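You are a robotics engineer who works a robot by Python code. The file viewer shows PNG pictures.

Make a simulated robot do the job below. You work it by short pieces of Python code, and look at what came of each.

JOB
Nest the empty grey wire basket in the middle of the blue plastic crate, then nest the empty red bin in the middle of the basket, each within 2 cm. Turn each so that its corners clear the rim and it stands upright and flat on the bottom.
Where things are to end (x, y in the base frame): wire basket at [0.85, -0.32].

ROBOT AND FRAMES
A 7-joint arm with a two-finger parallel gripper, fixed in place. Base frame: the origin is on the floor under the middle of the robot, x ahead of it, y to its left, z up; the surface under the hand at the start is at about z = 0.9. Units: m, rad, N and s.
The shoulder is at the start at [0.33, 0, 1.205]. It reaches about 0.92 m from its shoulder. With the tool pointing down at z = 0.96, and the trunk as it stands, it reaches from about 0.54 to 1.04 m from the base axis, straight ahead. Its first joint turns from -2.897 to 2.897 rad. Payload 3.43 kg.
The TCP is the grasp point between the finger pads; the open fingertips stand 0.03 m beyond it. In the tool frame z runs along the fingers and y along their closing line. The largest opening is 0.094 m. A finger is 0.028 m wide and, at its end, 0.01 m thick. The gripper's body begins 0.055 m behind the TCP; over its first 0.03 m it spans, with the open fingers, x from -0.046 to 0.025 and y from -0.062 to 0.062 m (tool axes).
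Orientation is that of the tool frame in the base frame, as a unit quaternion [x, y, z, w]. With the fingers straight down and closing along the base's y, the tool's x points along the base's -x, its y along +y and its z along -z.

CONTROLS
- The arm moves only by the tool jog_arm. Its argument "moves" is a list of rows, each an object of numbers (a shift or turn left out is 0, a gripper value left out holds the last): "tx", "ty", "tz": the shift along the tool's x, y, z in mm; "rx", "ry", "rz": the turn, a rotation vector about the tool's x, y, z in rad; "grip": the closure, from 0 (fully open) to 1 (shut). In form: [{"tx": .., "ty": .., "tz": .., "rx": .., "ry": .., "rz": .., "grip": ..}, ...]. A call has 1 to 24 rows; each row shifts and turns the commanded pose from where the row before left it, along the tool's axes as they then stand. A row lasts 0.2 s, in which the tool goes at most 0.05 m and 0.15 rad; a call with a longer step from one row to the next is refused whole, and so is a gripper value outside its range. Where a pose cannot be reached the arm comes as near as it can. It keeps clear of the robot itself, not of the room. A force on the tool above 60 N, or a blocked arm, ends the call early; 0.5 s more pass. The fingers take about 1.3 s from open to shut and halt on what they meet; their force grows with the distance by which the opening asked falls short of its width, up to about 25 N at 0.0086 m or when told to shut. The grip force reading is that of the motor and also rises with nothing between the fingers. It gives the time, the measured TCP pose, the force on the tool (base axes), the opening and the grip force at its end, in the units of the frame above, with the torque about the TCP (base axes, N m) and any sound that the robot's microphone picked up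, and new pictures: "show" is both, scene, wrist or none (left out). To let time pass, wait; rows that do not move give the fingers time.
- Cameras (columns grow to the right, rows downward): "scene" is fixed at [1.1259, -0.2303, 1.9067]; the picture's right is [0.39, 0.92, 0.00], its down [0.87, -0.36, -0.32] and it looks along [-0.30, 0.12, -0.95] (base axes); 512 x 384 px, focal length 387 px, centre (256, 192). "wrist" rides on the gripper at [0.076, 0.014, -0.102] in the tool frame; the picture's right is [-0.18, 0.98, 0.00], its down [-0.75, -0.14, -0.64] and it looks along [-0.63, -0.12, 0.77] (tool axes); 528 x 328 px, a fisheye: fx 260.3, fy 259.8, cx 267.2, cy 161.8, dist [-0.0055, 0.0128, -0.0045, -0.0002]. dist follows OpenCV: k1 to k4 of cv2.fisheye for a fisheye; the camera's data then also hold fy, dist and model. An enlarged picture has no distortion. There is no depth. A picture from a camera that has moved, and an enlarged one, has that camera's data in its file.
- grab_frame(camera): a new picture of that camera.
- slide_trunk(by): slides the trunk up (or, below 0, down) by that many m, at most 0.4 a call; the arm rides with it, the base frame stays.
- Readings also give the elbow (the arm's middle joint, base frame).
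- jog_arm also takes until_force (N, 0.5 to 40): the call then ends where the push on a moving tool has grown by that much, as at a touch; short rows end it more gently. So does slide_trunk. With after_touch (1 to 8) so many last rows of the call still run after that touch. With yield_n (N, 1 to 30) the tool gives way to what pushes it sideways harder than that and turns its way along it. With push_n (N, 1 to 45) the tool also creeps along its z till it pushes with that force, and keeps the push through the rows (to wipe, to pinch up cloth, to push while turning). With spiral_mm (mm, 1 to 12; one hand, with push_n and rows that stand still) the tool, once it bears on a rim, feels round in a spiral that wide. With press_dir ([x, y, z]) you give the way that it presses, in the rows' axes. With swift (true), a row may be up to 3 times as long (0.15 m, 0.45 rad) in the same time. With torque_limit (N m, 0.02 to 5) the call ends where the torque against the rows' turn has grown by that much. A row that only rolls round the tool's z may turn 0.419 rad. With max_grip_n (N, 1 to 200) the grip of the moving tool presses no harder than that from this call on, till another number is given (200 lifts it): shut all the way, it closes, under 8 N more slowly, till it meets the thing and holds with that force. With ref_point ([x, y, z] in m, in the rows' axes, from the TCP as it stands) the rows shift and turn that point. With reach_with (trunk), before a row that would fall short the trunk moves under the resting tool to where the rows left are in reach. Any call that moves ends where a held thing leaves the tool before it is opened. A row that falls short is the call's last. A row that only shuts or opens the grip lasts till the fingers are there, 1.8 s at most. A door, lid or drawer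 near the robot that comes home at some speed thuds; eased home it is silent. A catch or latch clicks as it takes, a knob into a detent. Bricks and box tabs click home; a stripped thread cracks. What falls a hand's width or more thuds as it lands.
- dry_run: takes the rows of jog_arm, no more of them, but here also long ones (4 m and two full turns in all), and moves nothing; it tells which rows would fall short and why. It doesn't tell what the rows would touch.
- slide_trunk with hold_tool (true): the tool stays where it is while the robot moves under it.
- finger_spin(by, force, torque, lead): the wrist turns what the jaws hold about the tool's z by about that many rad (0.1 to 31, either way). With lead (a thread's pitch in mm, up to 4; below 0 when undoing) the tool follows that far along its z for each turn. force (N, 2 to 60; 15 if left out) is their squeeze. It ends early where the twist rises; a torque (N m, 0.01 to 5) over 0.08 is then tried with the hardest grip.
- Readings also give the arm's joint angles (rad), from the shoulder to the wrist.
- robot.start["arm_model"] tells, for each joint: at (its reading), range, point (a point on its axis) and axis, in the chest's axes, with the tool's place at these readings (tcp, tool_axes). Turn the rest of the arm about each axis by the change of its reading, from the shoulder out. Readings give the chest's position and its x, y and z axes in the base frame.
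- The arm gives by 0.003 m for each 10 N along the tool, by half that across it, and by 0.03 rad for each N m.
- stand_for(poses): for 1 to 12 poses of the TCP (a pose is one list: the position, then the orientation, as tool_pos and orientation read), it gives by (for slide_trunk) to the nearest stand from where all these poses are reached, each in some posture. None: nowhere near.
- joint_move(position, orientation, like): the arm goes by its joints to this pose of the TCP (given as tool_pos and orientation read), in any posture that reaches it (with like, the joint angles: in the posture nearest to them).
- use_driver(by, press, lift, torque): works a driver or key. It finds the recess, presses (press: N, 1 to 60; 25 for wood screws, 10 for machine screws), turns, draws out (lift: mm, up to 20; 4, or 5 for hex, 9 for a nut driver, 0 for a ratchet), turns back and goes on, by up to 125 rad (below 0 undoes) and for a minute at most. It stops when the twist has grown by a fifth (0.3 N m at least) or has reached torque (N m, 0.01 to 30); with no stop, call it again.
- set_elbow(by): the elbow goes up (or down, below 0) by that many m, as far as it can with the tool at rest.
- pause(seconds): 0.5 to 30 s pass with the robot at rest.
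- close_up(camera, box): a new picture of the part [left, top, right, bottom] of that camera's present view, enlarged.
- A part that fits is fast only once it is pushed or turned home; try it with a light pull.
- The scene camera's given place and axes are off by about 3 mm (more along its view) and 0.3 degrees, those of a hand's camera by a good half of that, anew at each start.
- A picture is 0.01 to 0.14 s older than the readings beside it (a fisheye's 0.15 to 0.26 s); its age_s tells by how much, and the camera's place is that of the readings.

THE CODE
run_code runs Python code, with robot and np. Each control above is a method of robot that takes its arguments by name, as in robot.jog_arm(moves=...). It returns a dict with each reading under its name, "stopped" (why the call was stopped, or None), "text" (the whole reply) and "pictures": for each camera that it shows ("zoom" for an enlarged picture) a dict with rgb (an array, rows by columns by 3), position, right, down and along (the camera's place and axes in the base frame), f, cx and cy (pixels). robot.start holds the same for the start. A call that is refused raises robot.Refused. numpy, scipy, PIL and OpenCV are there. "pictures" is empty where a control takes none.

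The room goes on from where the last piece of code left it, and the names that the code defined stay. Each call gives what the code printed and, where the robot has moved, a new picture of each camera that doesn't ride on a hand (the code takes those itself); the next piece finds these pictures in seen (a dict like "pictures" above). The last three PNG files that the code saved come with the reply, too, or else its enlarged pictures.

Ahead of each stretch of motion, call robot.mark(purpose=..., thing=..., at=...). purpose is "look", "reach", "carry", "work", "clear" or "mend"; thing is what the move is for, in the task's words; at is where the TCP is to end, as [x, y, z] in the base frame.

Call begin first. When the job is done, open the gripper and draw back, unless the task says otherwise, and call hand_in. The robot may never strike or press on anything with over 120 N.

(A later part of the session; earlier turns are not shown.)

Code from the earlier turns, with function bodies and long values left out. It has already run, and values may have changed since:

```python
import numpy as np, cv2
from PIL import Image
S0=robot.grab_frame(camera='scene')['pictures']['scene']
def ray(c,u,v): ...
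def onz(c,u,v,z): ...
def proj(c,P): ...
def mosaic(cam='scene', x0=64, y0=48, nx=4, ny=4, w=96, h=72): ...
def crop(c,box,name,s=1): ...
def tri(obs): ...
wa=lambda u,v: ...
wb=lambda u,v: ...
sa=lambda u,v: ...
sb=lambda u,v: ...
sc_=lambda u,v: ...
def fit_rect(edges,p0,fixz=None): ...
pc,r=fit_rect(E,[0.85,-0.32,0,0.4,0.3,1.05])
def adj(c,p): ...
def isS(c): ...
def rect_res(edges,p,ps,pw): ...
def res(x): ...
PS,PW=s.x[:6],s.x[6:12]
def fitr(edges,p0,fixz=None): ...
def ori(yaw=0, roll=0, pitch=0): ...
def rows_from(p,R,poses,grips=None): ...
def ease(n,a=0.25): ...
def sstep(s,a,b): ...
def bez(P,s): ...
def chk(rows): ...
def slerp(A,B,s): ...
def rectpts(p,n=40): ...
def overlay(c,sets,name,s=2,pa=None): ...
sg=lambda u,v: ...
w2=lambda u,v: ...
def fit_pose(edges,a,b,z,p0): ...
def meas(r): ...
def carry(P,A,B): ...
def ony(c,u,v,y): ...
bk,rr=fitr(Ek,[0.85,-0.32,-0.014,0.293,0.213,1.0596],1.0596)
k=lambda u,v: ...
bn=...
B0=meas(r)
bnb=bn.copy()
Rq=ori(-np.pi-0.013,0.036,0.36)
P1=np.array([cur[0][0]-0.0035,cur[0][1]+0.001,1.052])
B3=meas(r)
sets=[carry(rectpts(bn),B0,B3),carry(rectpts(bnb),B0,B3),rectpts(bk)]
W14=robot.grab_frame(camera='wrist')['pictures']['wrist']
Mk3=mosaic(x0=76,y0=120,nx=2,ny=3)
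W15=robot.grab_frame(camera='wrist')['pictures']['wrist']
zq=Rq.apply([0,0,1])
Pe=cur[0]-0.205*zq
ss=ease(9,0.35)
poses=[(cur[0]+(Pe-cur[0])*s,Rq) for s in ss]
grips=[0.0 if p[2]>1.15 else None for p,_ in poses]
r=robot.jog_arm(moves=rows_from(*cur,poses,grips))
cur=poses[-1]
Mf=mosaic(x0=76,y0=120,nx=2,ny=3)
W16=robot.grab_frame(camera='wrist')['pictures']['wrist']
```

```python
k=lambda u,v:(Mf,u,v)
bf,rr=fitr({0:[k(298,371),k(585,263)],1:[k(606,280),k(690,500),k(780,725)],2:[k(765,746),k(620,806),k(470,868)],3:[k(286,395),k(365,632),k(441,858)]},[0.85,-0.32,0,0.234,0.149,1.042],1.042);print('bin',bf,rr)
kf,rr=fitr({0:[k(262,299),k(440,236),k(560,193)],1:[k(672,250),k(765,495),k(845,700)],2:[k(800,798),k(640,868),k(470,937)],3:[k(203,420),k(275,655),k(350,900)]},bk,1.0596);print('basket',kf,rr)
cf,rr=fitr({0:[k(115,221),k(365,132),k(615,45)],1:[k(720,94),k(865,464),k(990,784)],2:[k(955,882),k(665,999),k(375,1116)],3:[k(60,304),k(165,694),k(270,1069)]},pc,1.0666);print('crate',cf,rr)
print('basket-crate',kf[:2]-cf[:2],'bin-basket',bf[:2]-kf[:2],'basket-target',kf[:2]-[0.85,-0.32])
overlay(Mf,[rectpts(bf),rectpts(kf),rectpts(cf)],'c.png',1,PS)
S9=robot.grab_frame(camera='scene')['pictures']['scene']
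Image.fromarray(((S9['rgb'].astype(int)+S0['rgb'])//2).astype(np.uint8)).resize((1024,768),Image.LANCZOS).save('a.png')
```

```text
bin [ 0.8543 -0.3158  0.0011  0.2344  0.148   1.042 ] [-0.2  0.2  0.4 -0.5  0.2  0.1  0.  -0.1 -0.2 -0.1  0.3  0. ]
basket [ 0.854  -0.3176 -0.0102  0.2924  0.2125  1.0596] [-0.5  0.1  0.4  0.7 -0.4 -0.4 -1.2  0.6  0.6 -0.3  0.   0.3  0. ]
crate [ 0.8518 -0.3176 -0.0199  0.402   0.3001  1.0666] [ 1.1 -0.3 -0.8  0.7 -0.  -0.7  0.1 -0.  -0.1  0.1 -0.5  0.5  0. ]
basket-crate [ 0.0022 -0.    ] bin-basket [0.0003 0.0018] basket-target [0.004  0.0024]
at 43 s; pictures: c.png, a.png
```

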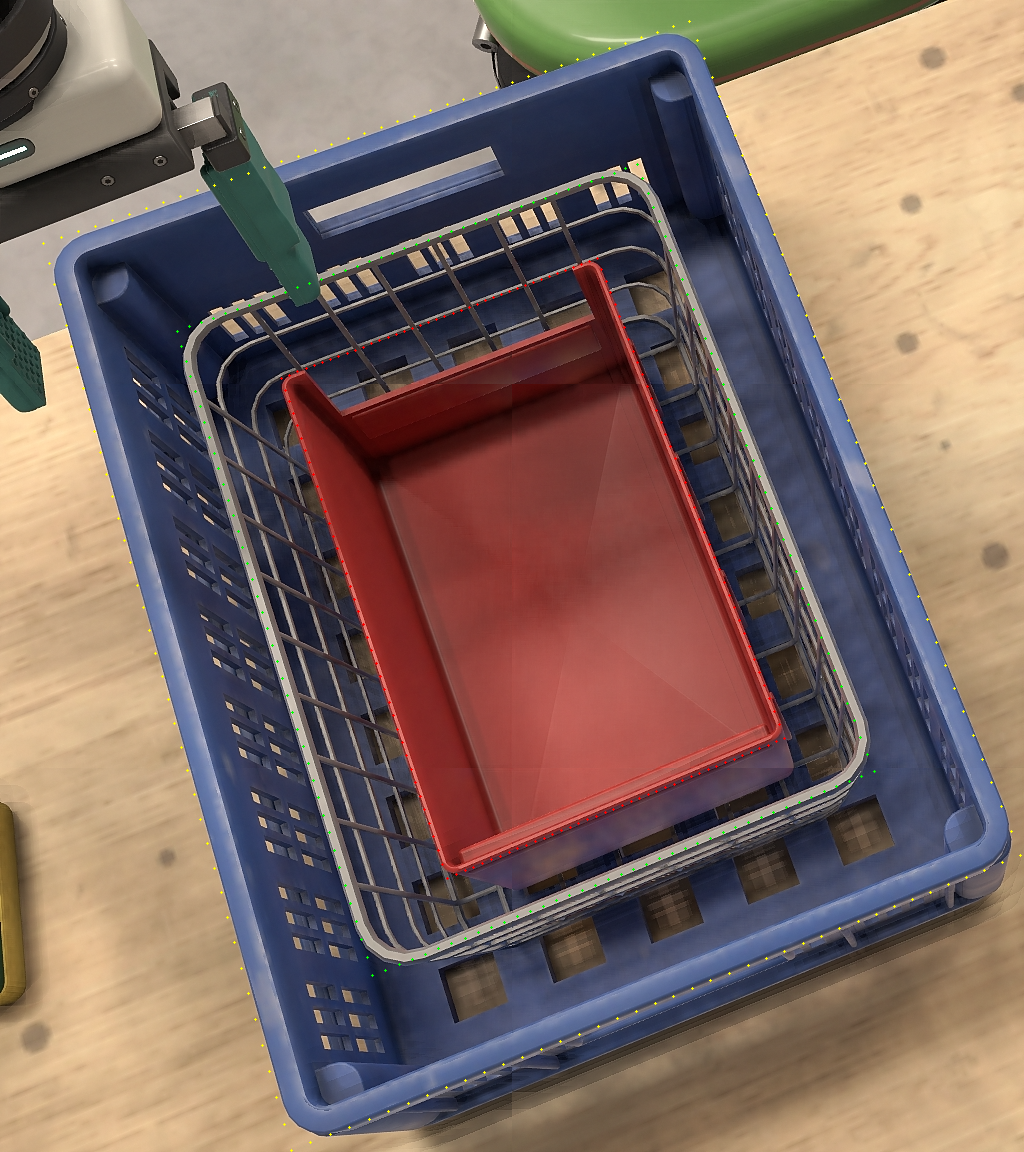

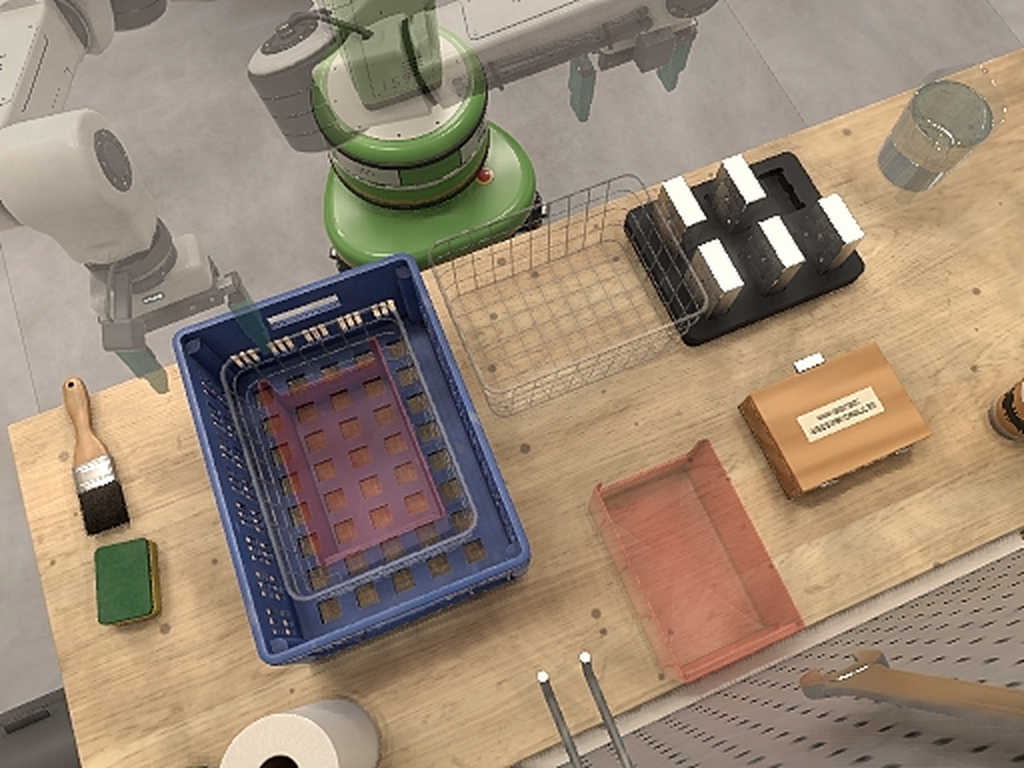

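Request:
hand_in()

```text
Handed in.
```

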